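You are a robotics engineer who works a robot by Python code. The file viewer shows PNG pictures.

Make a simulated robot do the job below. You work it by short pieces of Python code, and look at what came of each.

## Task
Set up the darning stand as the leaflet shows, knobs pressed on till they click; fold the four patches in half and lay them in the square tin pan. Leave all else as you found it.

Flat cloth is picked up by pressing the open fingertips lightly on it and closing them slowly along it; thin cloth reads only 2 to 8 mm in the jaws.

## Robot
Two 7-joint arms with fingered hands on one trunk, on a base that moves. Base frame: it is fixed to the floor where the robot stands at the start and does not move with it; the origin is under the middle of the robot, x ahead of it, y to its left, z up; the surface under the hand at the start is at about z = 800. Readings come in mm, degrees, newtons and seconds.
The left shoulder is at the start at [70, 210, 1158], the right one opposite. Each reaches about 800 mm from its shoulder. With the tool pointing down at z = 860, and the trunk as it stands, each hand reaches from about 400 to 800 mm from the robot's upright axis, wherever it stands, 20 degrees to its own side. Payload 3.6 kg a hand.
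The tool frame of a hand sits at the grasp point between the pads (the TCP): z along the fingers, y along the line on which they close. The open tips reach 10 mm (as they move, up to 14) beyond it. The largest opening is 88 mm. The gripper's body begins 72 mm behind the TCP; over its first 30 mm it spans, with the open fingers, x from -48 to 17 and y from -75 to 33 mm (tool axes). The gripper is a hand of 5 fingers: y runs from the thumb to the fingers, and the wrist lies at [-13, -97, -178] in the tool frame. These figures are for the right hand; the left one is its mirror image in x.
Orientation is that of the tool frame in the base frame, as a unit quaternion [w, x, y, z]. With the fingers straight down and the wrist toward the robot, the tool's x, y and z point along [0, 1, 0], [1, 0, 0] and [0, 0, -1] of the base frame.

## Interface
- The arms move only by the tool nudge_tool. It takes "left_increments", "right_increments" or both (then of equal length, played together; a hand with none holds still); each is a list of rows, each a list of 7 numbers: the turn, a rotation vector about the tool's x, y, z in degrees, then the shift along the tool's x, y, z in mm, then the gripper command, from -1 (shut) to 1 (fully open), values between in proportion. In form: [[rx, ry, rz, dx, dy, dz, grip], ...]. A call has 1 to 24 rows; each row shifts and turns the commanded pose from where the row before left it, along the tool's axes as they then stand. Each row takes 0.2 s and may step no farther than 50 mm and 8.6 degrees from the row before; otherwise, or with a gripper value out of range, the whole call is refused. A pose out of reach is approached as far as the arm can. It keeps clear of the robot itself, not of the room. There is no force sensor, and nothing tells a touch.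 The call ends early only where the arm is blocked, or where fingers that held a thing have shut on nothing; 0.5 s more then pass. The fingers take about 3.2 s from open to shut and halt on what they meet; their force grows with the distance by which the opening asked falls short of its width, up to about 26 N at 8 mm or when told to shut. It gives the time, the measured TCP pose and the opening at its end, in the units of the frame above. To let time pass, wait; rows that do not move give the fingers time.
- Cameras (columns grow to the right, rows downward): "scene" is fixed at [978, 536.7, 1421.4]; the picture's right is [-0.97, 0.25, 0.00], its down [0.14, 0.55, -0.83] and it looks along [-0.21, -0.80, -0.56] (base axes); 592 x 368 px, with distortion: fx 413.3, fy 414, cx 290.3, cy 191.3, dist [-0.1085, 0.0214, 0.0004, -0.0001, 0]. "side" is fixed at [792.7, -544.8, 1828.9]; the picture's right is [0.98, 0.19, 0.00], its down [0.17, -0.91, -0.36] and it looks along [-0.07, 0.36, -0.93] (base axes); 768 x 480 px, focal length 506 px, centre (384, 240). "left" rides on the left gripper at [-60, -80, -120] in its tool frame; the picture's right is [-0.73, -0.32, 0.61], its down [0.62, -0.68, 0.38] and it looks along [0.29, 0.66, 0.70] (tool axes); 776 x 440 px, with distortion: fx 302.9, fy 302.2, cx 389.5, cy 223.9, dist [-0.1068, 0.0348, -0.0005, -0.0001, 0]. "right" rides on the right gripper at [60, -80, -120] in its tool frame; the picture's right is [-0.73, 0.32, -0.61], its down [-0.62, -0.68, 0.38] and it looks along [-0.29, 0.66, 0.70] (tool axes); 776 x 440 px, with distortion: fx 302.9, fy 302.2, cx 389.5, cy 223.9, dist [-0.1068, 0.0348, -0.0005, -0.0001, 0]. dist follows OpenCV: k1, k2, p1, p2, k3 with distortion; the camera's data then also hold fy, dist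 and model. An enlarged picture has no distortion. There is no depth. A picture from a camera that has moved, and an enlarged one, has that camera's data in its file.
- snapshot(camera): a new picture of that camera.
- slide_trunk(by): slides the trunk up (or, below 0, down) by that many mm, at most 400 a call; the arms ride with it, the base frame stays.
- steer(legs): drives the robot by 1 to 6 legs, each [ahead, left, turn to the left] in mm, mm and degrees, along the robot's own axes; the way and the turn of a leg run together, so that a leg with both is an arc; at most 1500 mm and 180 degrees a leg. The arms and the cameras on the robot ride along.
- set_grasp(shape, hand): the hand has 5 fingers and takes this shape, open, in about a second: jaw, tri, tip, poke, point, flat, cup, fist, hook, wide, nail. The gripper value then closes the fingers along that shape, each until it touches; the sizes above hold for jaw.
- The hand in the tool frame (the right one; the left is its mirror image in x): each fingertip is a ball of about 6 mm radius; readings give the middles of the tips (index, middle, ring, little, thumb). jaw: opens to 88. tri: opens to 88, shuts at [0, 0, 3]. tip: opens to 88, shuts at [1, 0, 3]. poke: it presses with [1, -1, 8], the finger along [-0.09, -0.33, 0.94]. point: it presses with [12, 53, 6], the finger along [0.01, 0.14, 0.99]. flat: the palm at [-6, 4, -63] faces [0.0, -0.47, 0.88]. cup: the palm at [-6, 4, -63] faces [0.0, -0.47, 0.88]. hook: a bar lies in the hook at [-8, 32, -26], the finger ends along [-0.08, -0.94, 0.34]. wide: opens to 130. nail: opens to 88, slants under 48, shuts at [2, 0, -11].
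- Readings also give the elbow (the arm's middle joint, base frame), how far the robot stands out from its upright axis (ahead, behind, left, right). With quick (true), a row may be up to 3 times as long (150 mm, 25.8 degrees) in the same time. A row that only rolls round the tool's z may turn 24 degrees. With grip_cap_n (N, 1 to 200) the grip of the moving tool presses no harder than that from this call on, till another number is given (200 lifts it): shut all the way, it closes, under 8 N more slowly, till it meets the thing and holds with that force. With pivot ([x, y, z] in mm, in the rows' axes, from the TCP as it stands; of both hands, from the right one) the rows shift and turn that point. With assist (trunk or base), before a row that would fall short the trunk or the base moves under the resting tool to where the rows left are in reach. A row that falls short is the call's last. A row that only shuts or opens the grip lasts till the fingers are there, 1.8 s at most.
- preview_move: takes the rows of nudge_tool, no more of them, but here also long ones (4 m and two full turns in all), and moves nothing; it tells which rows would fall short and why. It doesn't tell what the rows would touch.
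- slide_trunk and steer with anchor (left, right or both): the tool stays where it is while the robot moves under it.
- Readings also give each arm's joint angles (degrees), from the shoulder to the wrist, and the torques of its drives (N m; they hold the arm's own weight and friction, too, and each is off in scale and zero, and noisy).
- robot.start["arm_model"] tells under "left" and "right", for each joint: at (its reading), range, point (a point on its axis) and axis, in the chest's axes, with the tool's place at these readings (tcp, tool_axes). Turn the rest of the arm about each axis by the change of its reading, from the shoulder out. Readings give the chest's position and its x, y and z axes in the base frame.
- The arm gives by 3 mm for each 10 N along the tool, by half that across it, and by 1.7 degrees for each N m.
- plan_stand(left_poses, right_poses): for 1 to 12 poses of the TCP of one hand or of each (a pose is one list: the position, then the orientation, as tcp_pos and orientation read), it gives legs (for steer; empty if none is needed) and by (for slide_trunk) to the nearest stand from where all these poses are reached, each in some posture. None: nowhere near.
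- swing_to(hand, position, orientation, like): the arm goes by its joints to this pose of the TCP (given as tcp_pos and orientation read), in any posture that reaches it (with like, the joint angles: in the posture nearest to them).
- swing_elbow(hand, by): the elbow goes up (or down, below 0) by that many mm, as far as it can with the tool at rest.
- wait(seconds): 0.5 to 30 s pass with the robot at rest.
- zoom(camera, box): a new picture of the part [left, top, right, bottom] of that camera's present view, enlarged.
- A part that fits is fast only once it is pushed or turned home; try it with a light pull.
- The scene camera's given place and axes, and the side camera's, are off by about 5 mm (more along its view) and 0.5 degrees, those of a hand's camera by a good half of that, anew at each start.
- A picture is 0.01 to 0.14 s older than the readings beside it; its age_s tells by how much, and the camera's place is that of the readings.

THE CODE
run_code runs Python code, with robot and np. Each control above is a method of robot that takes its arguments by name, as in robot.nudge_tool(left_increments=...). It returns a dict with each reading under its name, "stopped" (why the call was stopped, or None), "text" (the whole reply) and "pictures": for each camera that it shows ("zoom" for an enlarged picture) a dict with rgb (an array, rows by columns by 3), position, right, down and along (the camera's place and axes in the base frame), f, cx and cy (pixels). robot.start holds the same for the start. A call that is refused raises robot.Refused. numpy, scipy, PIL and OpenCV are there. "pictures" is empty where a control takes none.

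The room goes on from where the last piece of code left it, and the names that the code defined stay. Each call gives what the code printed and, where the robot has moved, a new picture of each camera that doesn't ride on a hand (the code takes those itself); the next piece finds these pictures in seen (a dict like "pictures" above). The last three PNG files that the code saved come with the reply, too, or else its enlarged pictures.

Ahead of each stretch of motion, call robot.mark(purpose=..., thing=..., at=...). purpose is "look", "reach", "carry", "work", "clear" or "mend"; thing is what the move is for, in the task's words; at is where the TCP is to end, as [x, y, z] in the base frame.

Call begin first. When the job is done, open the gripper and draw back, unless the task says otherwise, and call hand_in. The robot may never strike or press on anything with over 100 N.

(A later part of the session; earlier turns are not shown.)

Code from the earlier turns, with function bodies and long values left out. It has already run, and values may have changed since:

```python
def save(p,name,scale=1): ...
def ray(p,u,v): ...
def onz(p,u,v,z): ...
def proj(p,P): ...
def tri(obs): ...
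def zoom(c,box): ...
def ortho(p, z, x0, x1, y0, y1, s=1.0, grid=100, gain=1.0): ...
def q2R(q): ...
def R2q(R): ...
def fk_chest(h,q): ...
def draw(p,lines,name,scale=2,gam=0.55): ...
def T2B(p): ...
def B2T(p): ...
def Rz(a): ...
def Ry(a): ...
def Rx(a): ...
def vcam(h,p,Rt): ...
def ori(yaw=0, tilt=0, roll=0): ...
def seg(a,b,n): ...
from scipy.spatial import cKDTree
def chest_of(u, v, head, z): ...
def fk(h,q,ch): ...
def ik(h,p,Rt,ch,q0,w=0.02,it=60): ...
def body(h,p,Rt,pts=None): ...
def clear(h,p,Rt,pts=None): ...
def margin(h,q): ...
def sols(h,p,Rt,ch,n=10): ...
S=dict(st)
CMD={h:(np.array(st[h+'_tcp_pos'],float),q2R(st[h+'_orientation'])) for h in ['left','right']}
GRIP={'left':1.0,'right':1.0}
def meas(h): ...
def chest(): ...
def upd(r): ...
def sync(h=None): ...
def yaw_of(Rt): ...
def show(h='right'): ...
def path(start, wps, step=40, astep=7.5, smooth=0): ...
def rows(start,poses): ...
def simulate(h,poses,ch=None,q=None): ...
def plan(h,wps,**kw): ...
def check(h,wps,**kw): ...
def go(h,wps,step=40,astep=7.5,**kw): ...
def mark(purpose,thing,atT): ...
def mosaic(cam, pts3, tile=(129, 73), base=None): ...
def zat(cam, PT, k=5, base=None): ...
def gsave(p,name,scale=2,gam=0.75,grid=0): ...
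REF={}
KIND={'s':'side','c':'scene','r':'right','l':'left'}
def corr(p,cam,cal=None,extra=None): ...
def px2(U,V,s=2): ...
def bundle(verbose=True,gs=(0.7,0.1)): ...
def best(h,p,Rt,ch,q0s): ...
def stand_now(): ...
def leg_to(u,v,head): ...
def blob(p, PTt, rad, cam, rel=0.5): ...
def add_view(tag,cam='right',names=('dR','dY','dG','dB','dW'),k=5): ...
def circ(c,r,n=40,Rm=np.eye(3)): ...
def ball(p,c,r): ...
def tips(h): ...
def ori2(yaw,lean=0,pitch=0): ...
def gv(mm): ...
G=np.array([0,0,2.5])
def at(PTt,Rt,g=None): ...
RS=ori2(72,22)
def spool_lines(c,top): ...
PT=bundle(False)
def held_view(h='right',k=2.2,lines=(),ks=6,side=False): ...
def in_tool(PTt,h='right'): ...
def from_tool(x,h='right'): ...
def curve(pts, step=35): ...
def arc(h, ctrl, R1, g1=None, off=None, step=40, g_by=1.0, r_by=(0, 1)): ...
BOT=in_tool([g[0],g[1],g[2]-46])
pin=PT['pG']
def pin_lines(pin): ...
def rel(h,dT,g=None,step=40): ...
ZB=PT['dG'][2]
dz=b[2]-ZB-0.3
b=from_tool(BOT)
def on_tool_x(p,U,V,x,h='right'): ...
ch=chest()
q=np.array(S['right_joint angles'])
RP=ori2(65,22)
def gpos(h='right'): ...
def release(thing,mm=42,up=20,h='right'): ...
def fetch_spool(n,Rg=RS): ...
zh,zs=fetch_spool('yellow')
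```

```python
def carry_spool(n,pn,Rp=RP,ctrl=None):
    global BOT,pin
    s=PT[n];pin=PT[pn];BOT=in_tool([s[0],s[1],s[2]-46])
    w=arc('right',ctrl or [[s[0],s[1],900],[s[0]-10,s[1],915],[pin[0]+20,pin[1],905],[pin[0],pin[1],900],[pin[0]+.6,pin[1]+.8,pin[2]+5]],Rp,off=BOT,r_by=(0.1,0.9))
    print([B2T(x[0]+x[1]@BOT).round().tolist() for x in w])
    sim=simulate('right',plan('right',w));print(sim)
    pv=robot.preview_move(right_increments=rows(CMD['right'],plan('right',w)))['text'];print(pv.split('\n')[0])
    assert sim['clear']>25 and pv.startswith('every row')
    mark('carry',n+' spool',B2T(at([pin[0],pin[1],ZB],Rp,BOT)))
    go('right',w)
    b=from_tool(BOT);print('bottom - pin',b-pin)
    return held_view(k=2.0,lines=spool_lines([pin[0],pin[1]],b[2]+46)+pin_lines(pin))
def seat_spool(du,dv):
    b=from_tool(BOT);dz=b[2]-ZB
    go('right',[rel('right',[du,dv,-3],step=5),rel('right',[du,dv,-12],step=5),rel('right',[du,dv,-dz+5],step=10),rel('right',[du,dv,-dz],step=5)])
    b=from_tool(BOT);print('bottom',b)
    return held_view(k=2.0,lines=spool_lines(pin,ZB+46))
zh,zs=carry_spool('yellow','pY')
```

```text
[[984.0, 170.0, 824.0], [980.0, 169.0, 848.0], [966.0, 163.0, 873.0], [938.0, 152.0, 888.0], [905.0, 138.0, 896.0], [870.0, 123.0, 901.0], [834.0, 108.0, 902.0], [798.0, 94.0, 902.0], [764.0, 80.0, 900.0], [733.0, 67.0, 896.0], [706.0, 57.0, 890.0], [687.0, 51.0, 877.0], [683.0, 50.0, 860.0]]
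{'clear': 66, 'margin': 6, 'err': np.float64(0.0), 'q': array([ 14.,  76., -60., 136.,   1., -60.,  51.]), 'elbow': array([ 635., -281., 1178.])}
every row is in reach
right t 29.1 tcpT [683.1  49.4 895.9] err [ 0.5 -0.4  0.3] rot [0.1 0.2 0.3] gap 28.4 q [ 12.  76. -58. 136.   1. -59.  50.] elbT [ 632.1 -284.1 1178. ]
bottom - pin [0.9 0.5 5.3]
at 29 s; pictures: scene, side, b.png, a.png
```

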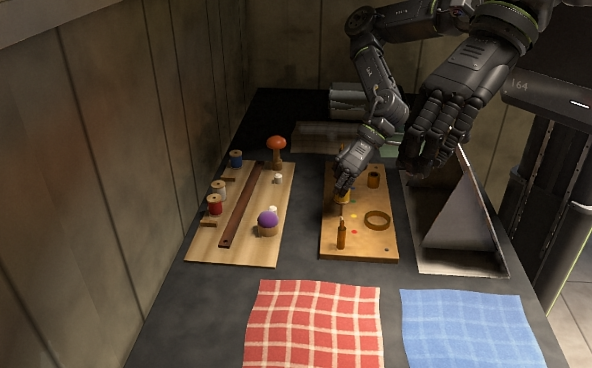

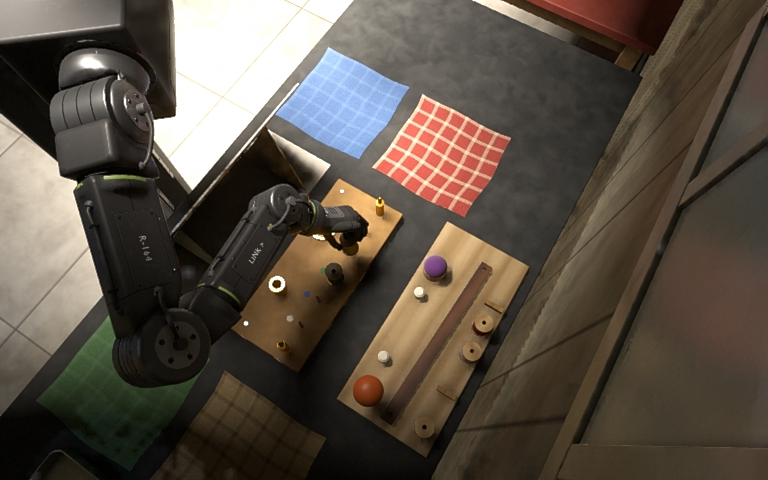

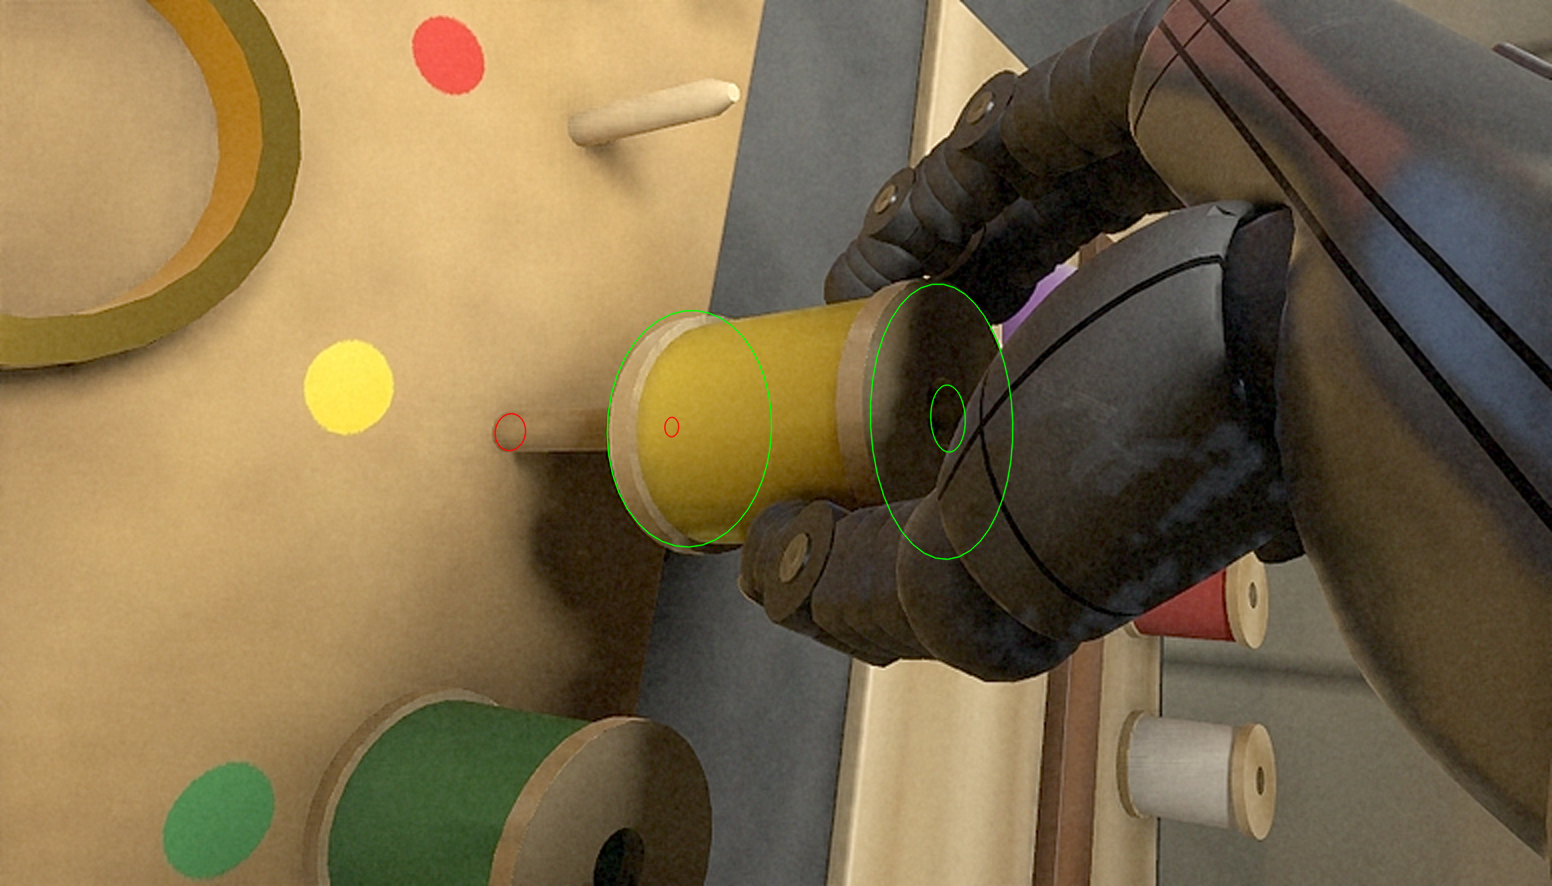

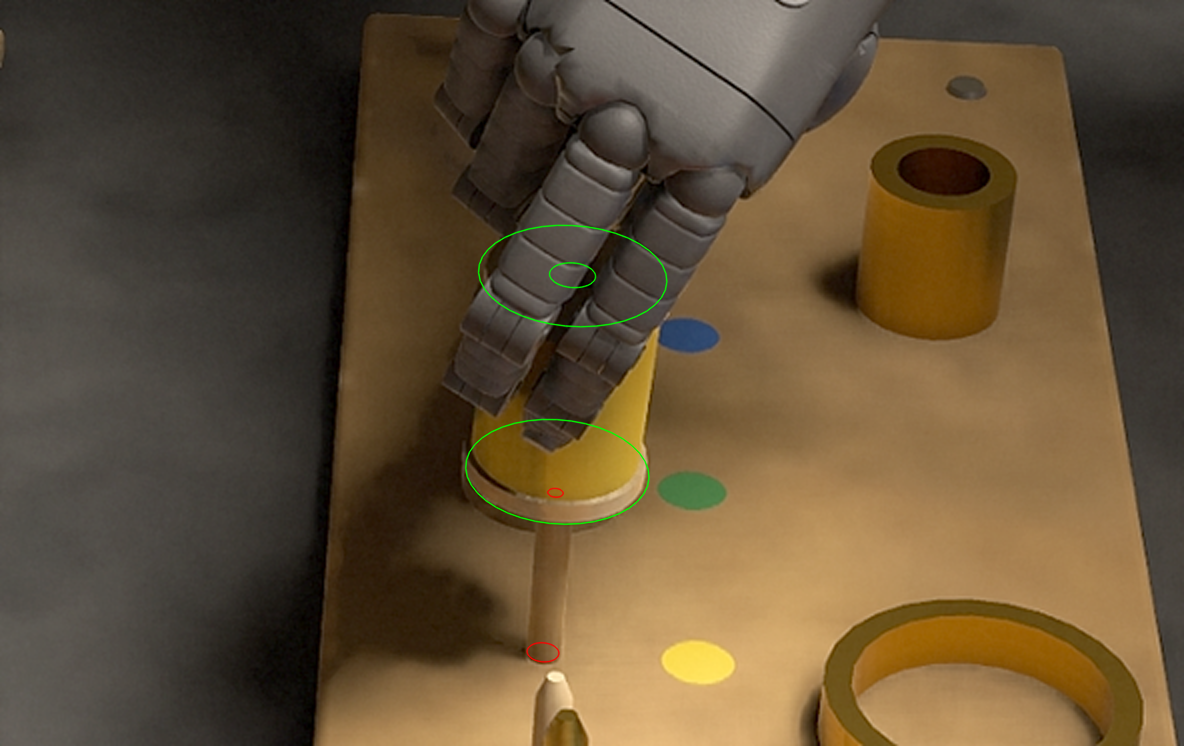

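```python
zh,zs=seat_spool(-0.6,0.4)
```

```text
right t 30.9 tcpT [682.8  49.7 851.3] err [ 0.7 -0.5  0.5] rot [0.1 0.2 0.1] gap 28.4 q [ 12.  72. -63. 129.  -5. -56.  53.] elbT [ 627.9 -276.  1153. ]
bottom [683.1  50.  816.1]
at 31 s; pictures: scene, side, b.png, a.png
```

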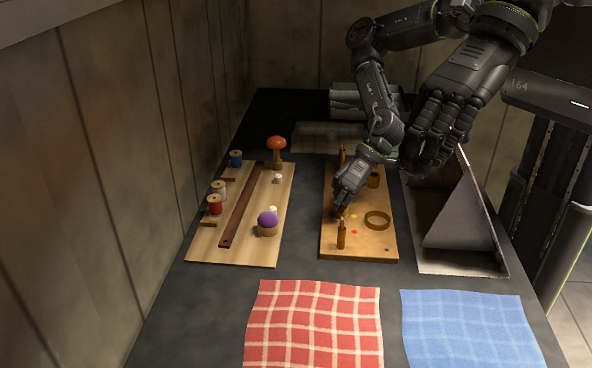

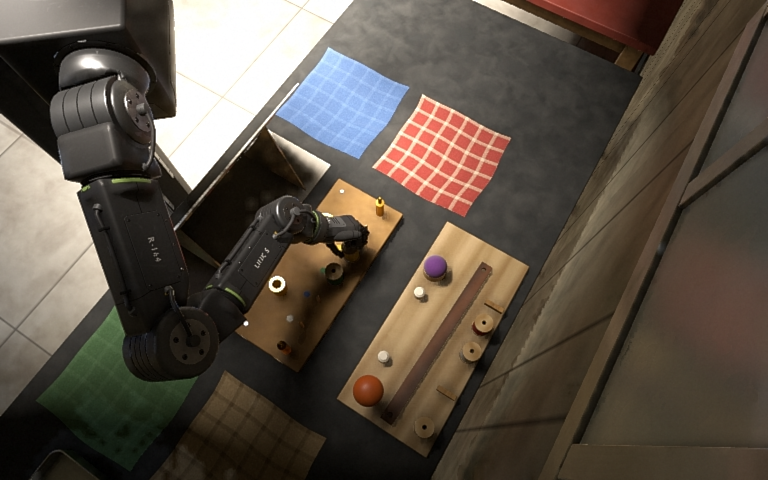

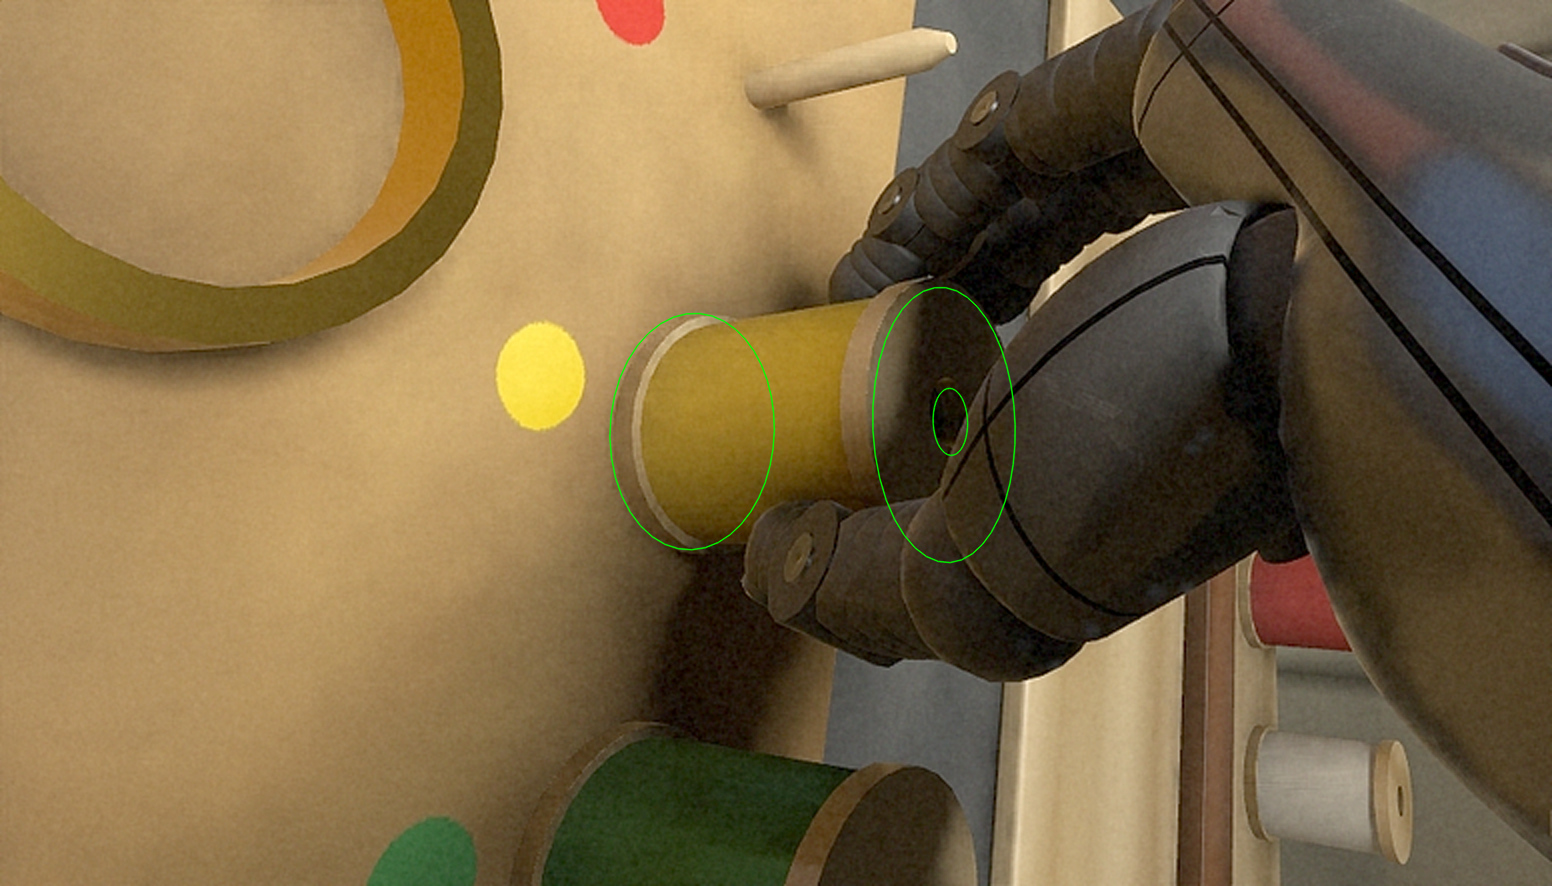

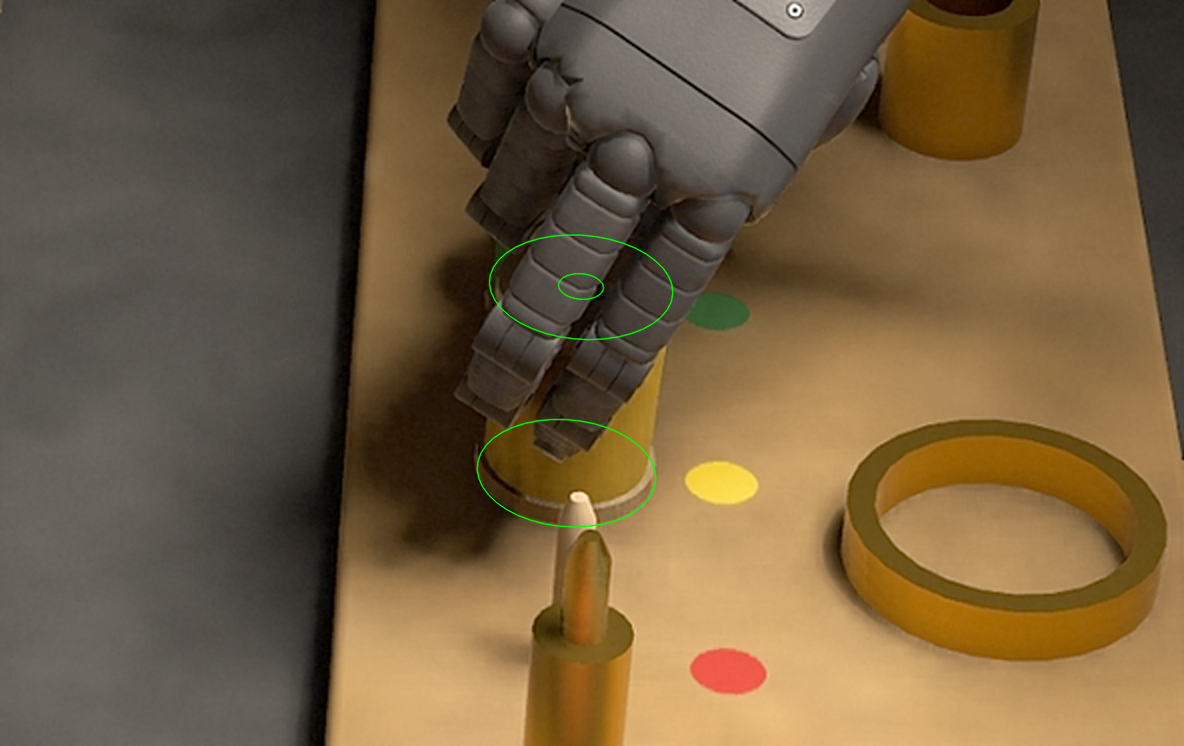

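```python
def fetch_spool(n,Rg=RS,op=46,hi=930):
    s=PT[n];zg=s[2]-12;a=gpos()
    w=arc('right',[[a[0],a[1],hi],[a[0]+10,a[1],hi+10],[s[0]-10,s[1],hi],[s[0],s[1],hi-8],[s[0],s[1],zg+24]],Rg,gv(op),off=G,r_by=(0.14,0.8))
    w[0]=(w[0][0],w[0][1],GRIP['right'],49)
    w+=[(at([s[0],s[1],zg+9],Rg),Rg,gv(op),15),(at([s[0],s[1],zg+.6],Rg),Rg,gv(op),9)]
    print([B2T(x[0]+x[1]@G).round().tolist() for x in w])
    sim=simulate('right',plan('right',w));print(sim)
    pv=robot.preview_move(right_increments=rows(CMD['right'],plan('right',w)))['text'];print(pv.split('\n')[0])
    assert sim['clear']>25 and pv.startswith('every row')
    mark('reach',n+' spool',B2T(w[-1][0]))
    go('right',w+[(w[-1][0],Rg,-1)],grip_cap_n=8)
    print(S['right_fingertips'])
    return held_view(lines=spool_lines(s,s[2]))
release('yellow spool',40)
zh,zs=fetch_spool('red')
```

```text
right t 32.5 tcpT [682.8  49.7 851.3] err [ 0.7 -0.5  0.5] rot [0.1 0.2 0.1] gap 39.6 q [ 12.  72. -63. 129.  -5. -56.  53.] elbT [ 627.9 -276.  1153. ]
[[683.0, 50.0, 865.0], [688.0, 50.0, 888.0], [707.0, 50.0, 908.0], [737.0, 51.0, 920.0], [772.0, 52.0, 925.0], [809.0, 52.0, 927.0], [847.0, 53.0, 927.0], [884.0, 54.0, 925.0], [919.0, 55.0, 921.0], [951.0, 55.0, 913.0], [976.0, 56.0, 900.0], [987.0, 56.0, 881.0], [988.0, 56.0, 864.0], [988.0, 56.0, 849.0], [988.0, 56.0, 840.0]]
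{'clear': 68, 'margin': 10, 'err': np.float64(0.0), 'q': array([ 43.,  53., -59.,  55.,  84., -26., -49.]), 'elbow': array([ 678., -162., 1130.])}
every row is in reach
right t 38.5 tcpT [987.8  55.6 842.4] err [ 0.8 -0.6 -0.3] rot [-0.1  0.1 -0. ] gap 28.1 q [ 41.  53. -56.  56.  82. -27. -48.] elbT [ 676.3 -166.7 1127. ]
[[7.5, 18.5, 2.4], [-6.6, 18.9, 2.8], [-21.2, -4.9, -54.3], [-30.8, -4.7, -58.5], [0.3, -22.0, 1.9]]
at 38 s; pictures: scene, side, b.png, a.png
```

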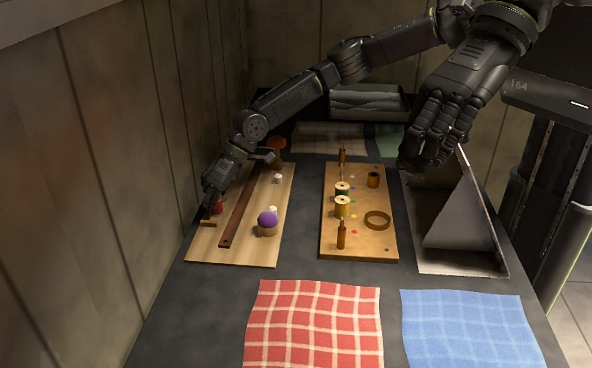

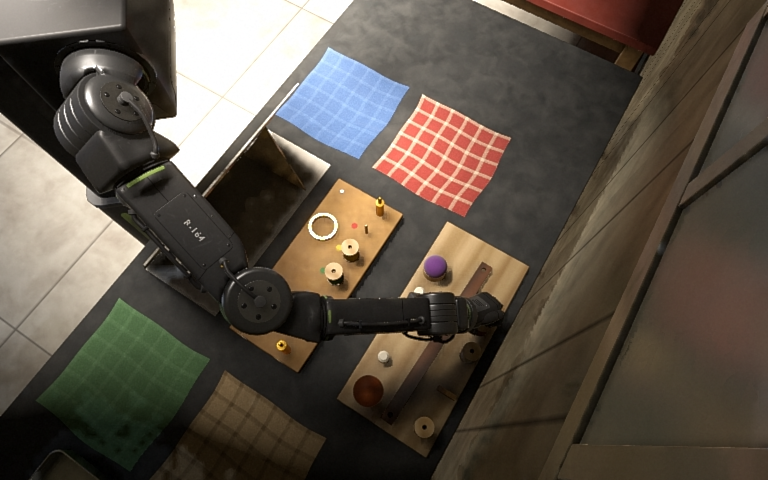

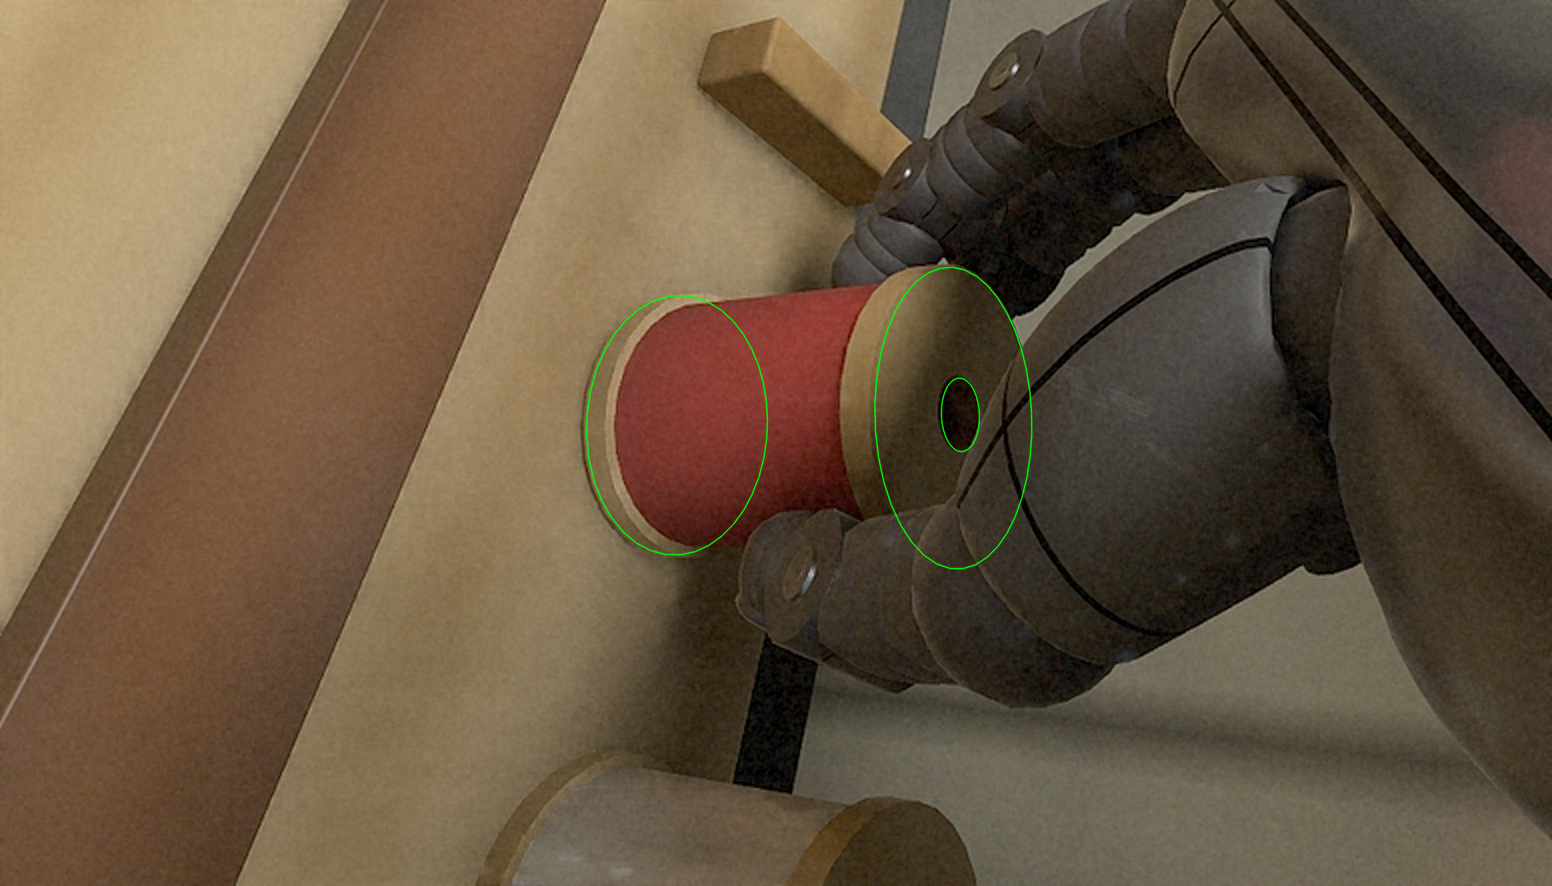

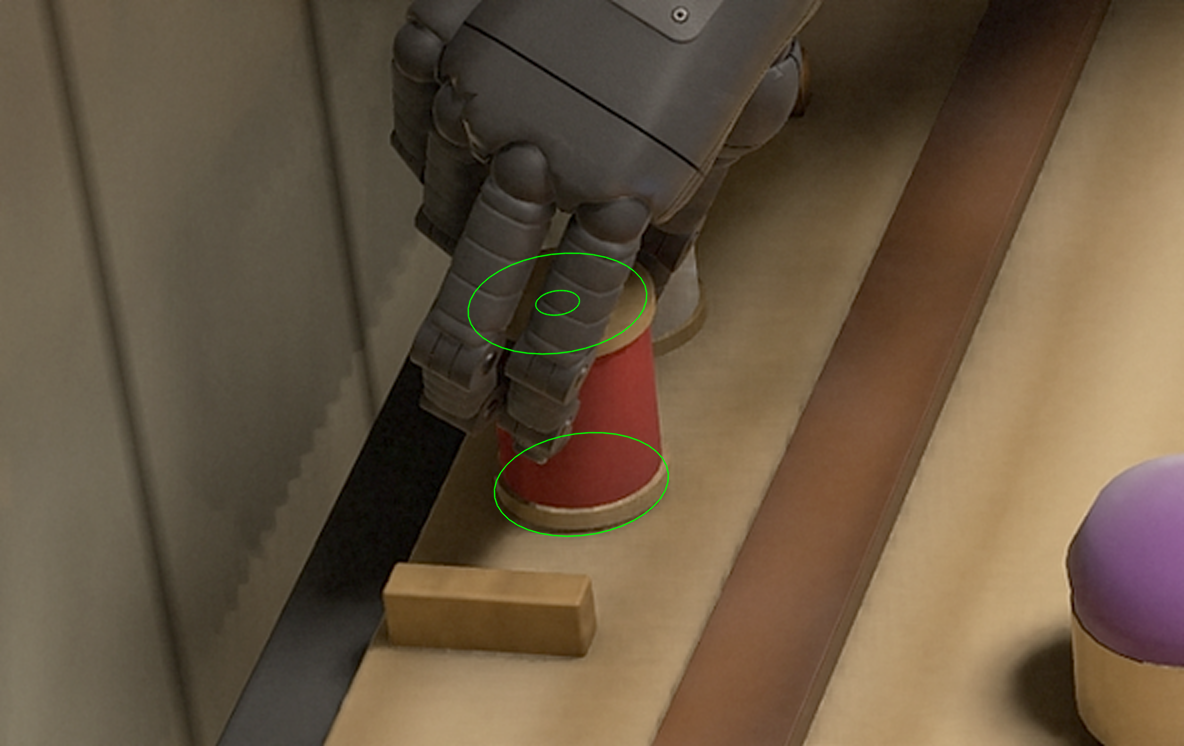

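```python
for nm,a,b in [('PIP',(1005,70),(580,375)),('DIP',(902,177),(566,430))]:
    X,e=tri([(zh,*px2(*a)),(zs,*px2(*b))]);print(nm,in_tool(B2T(X)),e)
zh,zs=carry_spool('red','pR',ori2(106,22))
```

```text
PIP [ 17.8  31.5 -27.6] [0.5, 0.5]
DIP [16.2 26.3 -6.3] [0.1, 0.1]
[[987.0, 56.0, 823.0], [984.0, 57.0, 846.0], [971.0, 59.0, 871.0], [943.0, 64.0, 887.0], [910.0, 70.0, 896.0], [873.0, 76.0, 900.0], [836.0, 83.0, 902.0], [800.0, 90.0, 902.0], [765.0, 96.0, 900.0], [733.0, 101.0, 896.0], [706.0, 106.0, 889.0], [687.0, 109.0, 877.0], [683.0, 110.0, 860.0]]
{'clear': 103, 'margin': 17, 'err': np.float64(0.0), 'q': array([ 24.,  75., -61., 125.,  38., -30.,  -8.]), 'elbow': array([ 647., -268., 1179.])}
every row is in reach
right t 42.1 tcpT [684.1 109.8 898. ] err [0.5 0.1 1. ] rot [-0.3  0.2 -0.1] gap 28.1 q [ 25.  75. -62. 125.  39. -31.  -8.] elbT [ 645.7 -269.3 1181. ]
bottom - pin [1.  0.7 6. ]
at 42 s; pictures: scene, side, b.png, a.png
```

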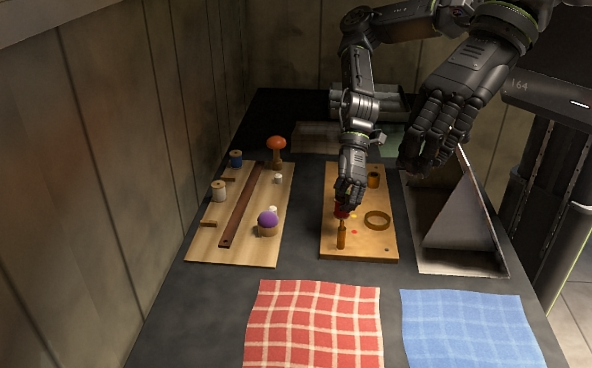

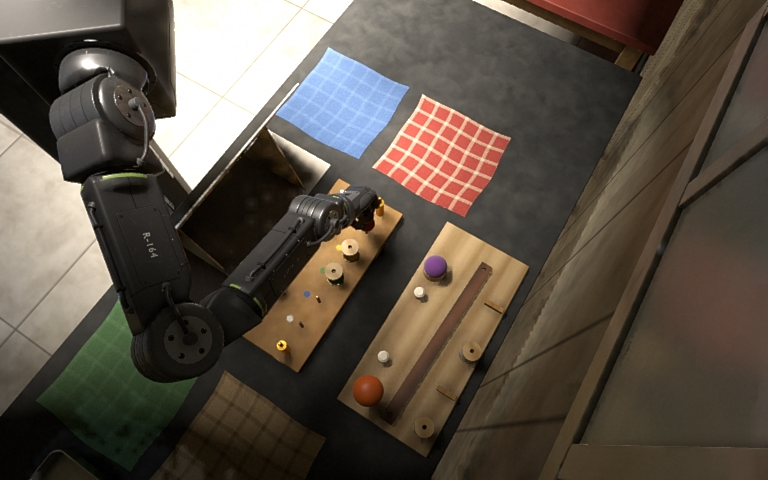

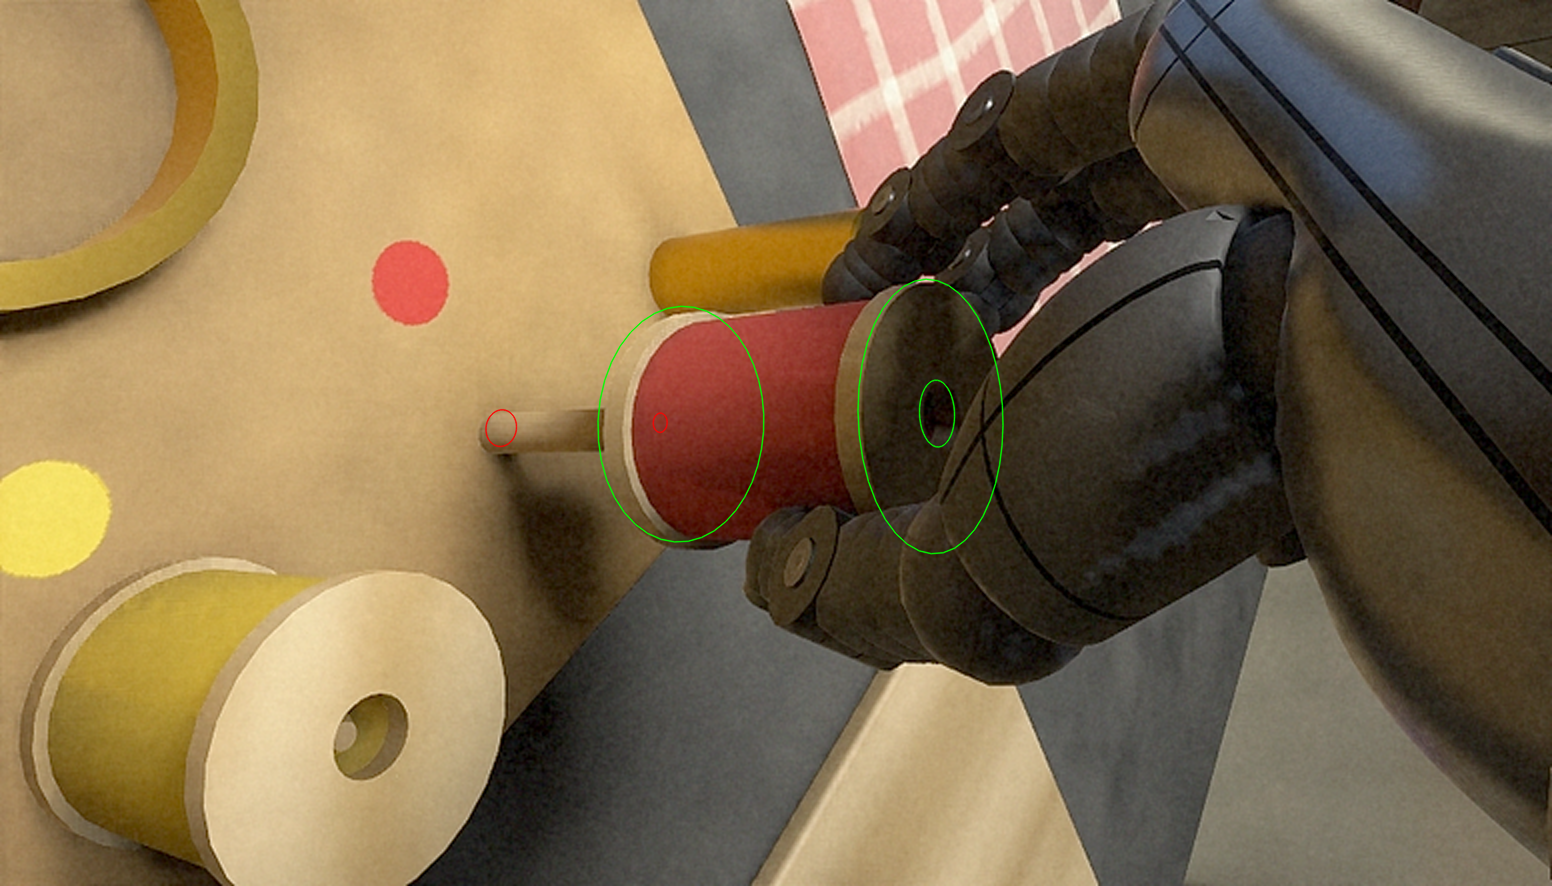

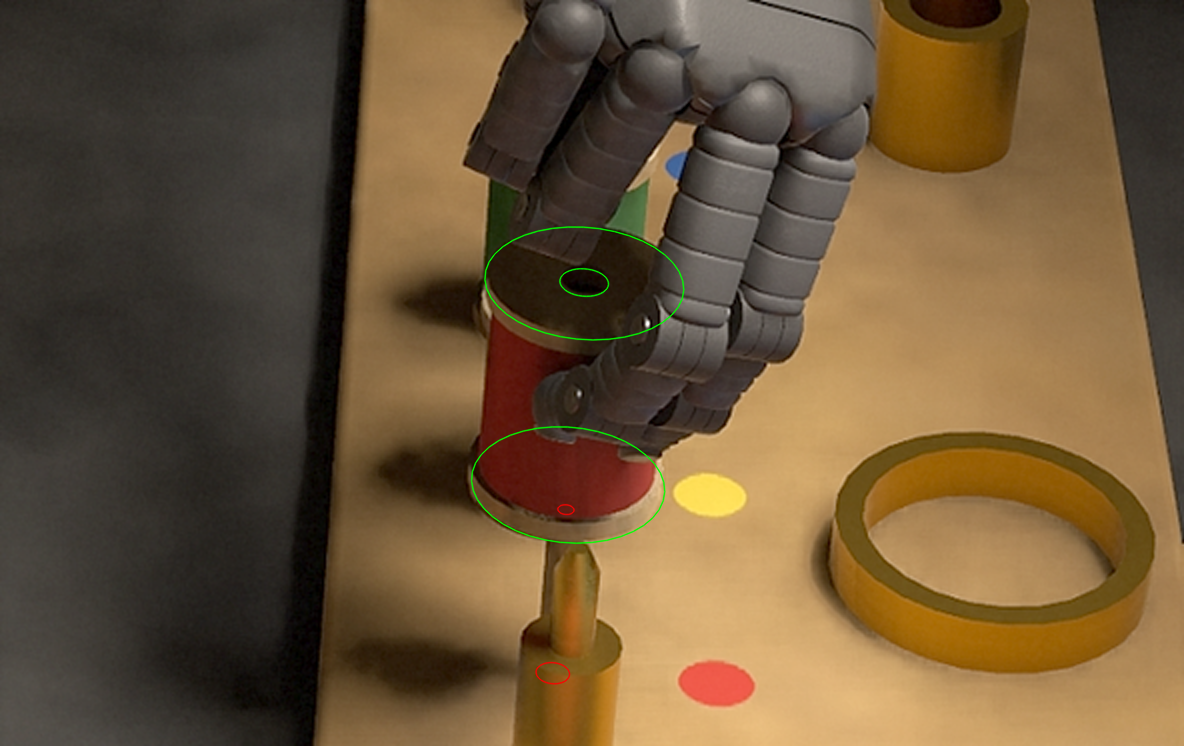

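```python
zh,zs=seat_spool(-0.7,0.0)
```

```text
right t 44.1 tcpT [683.6 109.3 851.3] err [ 0.7 -0.4 -0.1] rot [-0.2  0.3 -0. ] gap 27.7 q [ 21.  70. -63. 118.  33. -27.  -8.] elbT [ 641.2 -260.3 1154. ]
bottom [683.3 109.5 814.7]
at 44 s; pictures: scene, side, b.png, a.png
```

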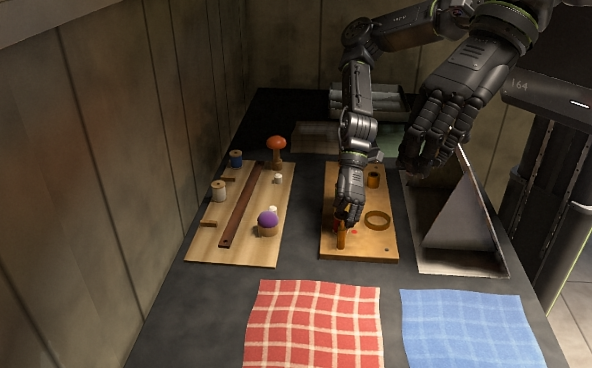

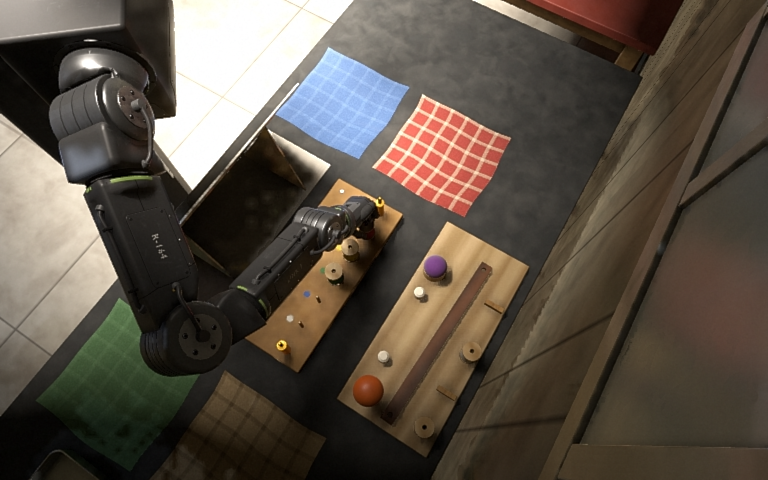

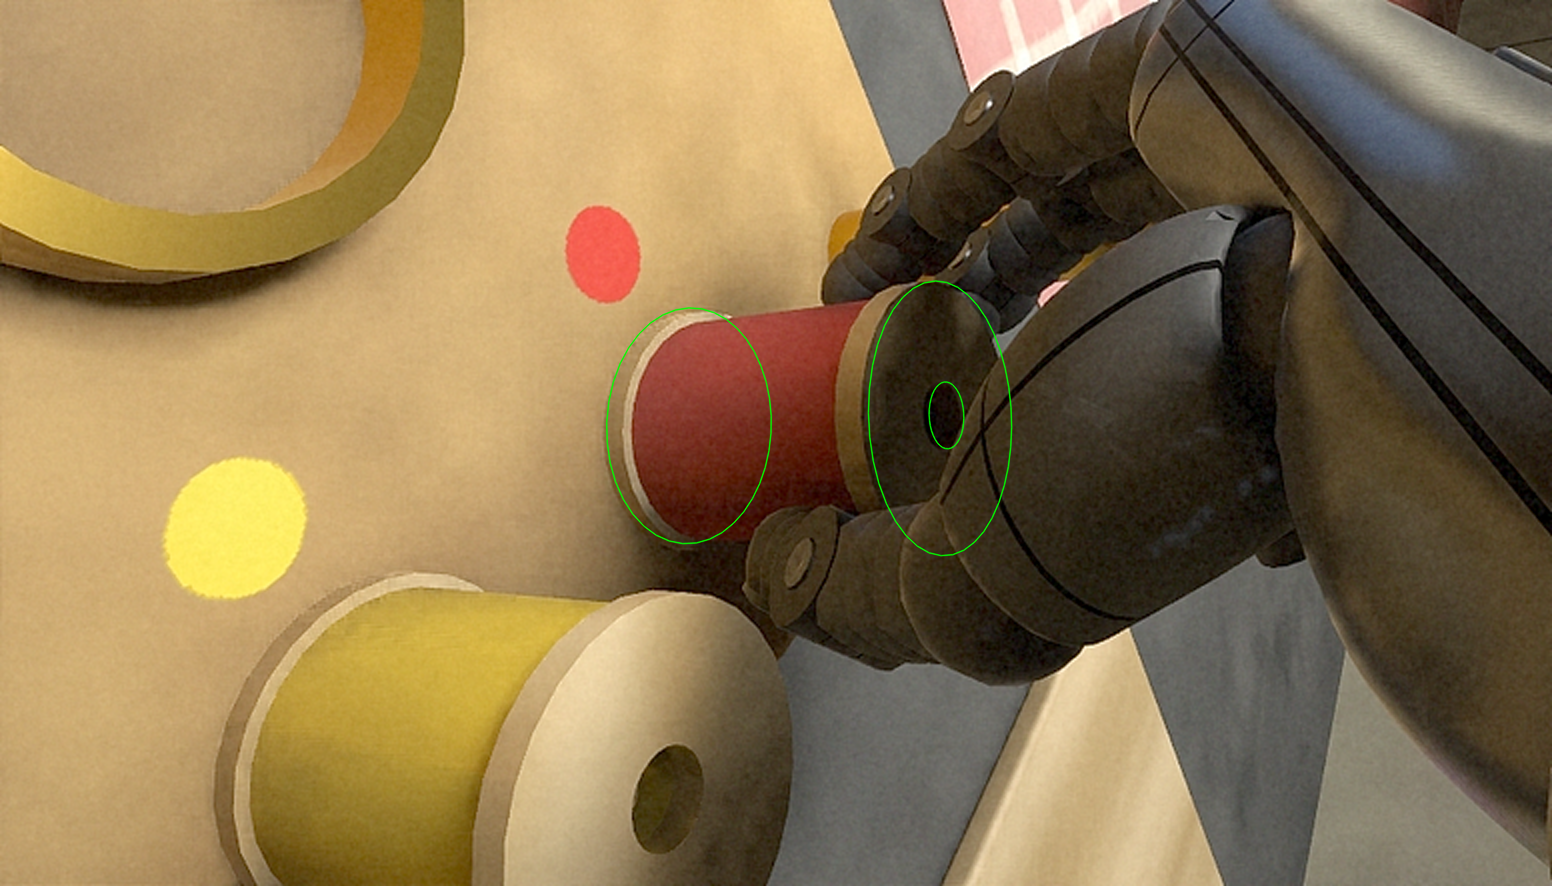

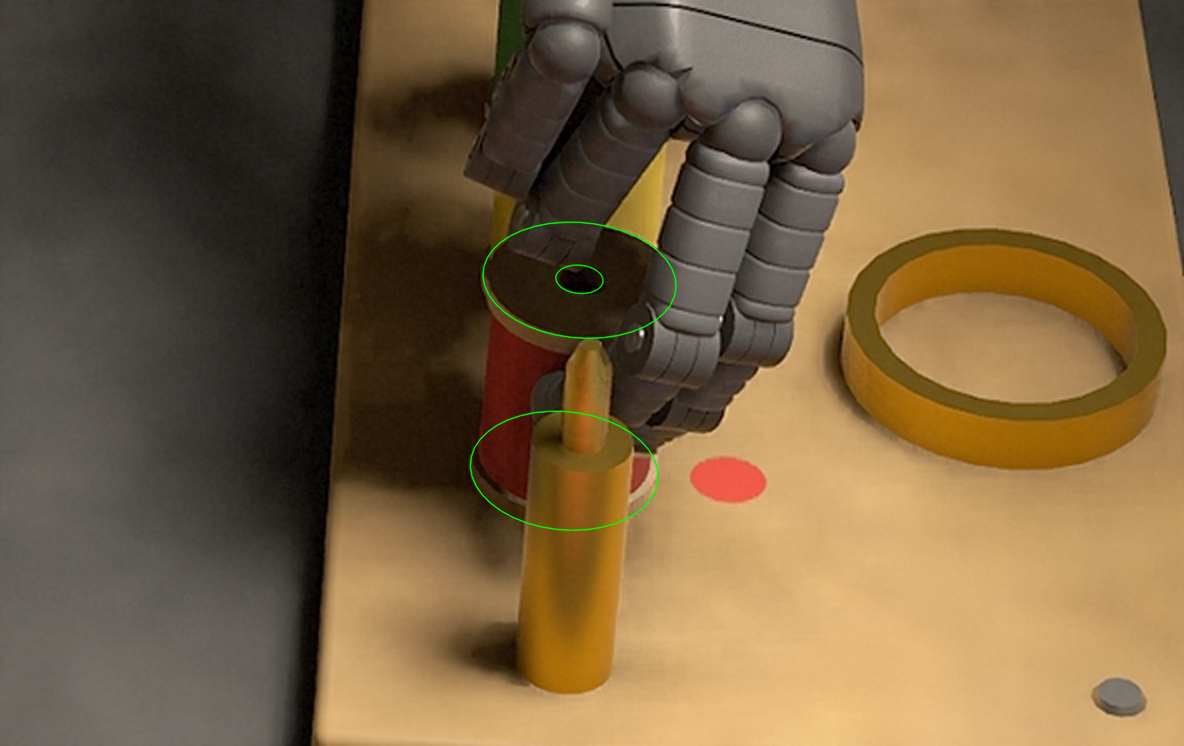

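```python
cs=lambda k: corr(REF[k],KIND[k[0]])
M,e=tri([(cs('s_trayR'),*px2(419,624)),(cs('c_tray'),*px2(766,74)),(cs('r_stand'),*px2(1244,796))]);M=B2T(M);print('mush head',M,e)
C,e=tri([(cs('s_trayL'),*px2(556,316)),(cs('c_tray'),*px2(718,514)),(cs('l_tray'),*px2(462,735))]);C=B2T(C);print('cushion',C,e)
def ell(c,r,hh): return [circ(T2B([c[0],c[1],c[2]+hh*np.sin(a)]),r*np.cos(a)) for a in np.linspace(-1.3,1.3,7)]
draw(cs('c_tray'),ell(M,28,18)+[circ(T2B([M[0],M[1],805.7]),16),circ(T2B([M[0],M[1],835.7]),16)]+ell(C,23,17)+[circ(T2B([C[0],C[1],805.7]),23)],'a.png')
MK=cKDTree(np.concatenate(ell(M,29,19)+[T2B([[M[0],M[1],M[2]+19]])]))
def mclear(p,Rt,h='right'):
    P,r=body(h,p,Rt);return (MK.query(P)[0]-r).min()
ch=chest();q=np.array([30,60,-50,56,100,-27,-70.])
for yaw,lean in [(72,22),(85,22),(95,22),(60,10),(72,10),(80,15),(90,15),(95,28)]:
    Rt=ori2(yaw,lean);p=at([984,-170,840],Rt);qq,e=ik('right',p,Rt,ch,q)
    print(yaw,lean,round(mclear(p,Rt)),qq.round(),round(e,3))
```

```text
mush head [ 865.7 -172.3  889.1] [0.5, 0.5, 0.1]
cushion [849.1 111.2 838.7] [0.6, 0.5, 0.8]
72 22 8 [  16.   67.  -33.   46.  127.  -36. -101.] 0.0
85 22 27 [  27.   60.  -32.   28.  125.  -54. -120.] 0.0
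95 22 42 [  42.   53.  -19.    7.  103.  -71. -136.] 0.131
60 10 19 [ 26.  64. -38.  37. 122. -43. -83.] 0.0
72 10 29 [  37.   57.  -33.   18.  115.  -59. -103.] 0.018
80 15 31 [  38.   56.  -34.   15.  117.  -61. -115.] 0.011
90 15 45 [  47.   52.  -21.    3.   98.  -73. -128.] 0.167
95 28 34 [  32.   57.  -29.   18.  124.  -62. -138.] 0.0
at 44 s; pictures: a.png
```

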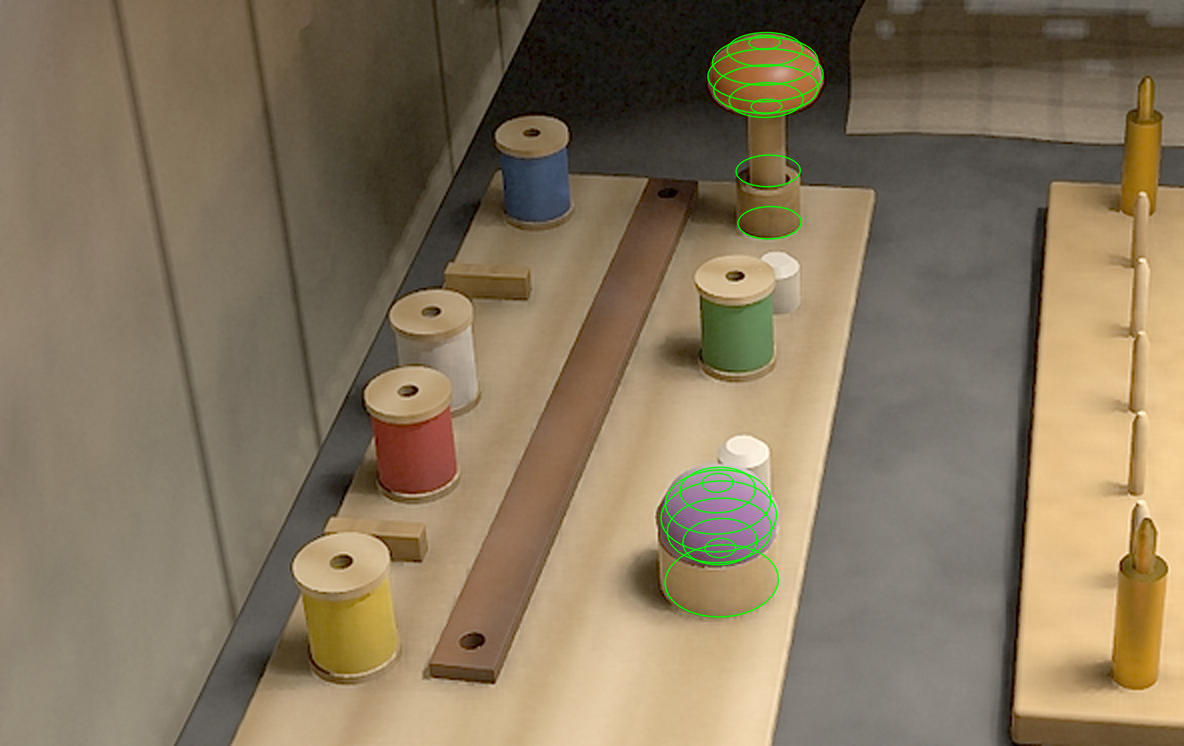

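```python
RB=ori2(76,19);p=at([984,-170,840],RB);print(mclear(p,RB),ik('right',p,RB,ch,q))
_sim0=simulate
MUSH_ON=True
def simulate(h,poses,ch=None,q=None):
    d=_sim0(h,poses,ch,q)
    if MUSH_ON:
        d['mush']=round(min(mclear(p,Rt,h) for p,Rt,g in poses));assert d['mush']>8,d
    return d
release('red spool',40)
zh,zs=fetch_spool('blue',RB,hi=940)
```

```text
18.821113842744033 (array([  22.9,   63.3,  -33.6,   36.5,  125.4,  -46.2, -106.1]), np.float64(1.474731511160618e-06))
right t 45.7 tcpT [683.6 109.3 851.4] err [ 0.7 -0.4 -0. ] rot [-0.3  0.2 -0. ] gap 39.2 q [ 21.  70. -63. 118.  33. -27.  -8.] elbT [ 641.2 -260.3 1154. ]
[[684.0, 110.0, 865.0], [687.0, 108.0, 886.0], [697.0, 99.0, 906.0], [715.0, 82.0, 920.0], [738.0, 61.0, 928.0], [763.0, 38.0, 933.0], [789.0, 13.0, 936.0], [815.0, -13.0, 937.0], [842.0, -38.0, 936.0], [869.0, -64.0, 935.0], [895.0, -89.0, 932.0], [919.0, -112.0, 929.0], [942.0, -134.0, 923.0], [962.0, -152.0, 914.0], [977.0, -166.0, 899.0], [983.0, -170.0, 880.0], [984.0, -171.0, 864.0], [984.0, -171.0, 849.0], [984.0, -171.0, 840.0]]
{'clear': 107, 'margin': 15, 'err': np.float64(0.0), 'q': array([  34.,   68.,  -63.,   37.,  149.,  -42., -113.]), 'elbow': array([ 661., -235., 1159.]), 'mush': 20}
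every row is in reach
right t 52.0 tcpT [ 983.3 -171.1  842.3] err [ 0.5 -0.6 -0.5] rot [-0.3  0.1 -0.1] gap 27.4 q [  29.   68.  -53.   39.  142.  -42. -110.] elbT [ 655.3 -241.  1156. ]
[[7.1, 18.0, 3.2], [-8.4, 18.8, 3.0], [-21.0, -4.9, -52.9], [-31.2, -5.8, -57.9], [-0.2, -22.6, 3.1]]
at 52 s; pictures: scene, side, b.png, a.png
```

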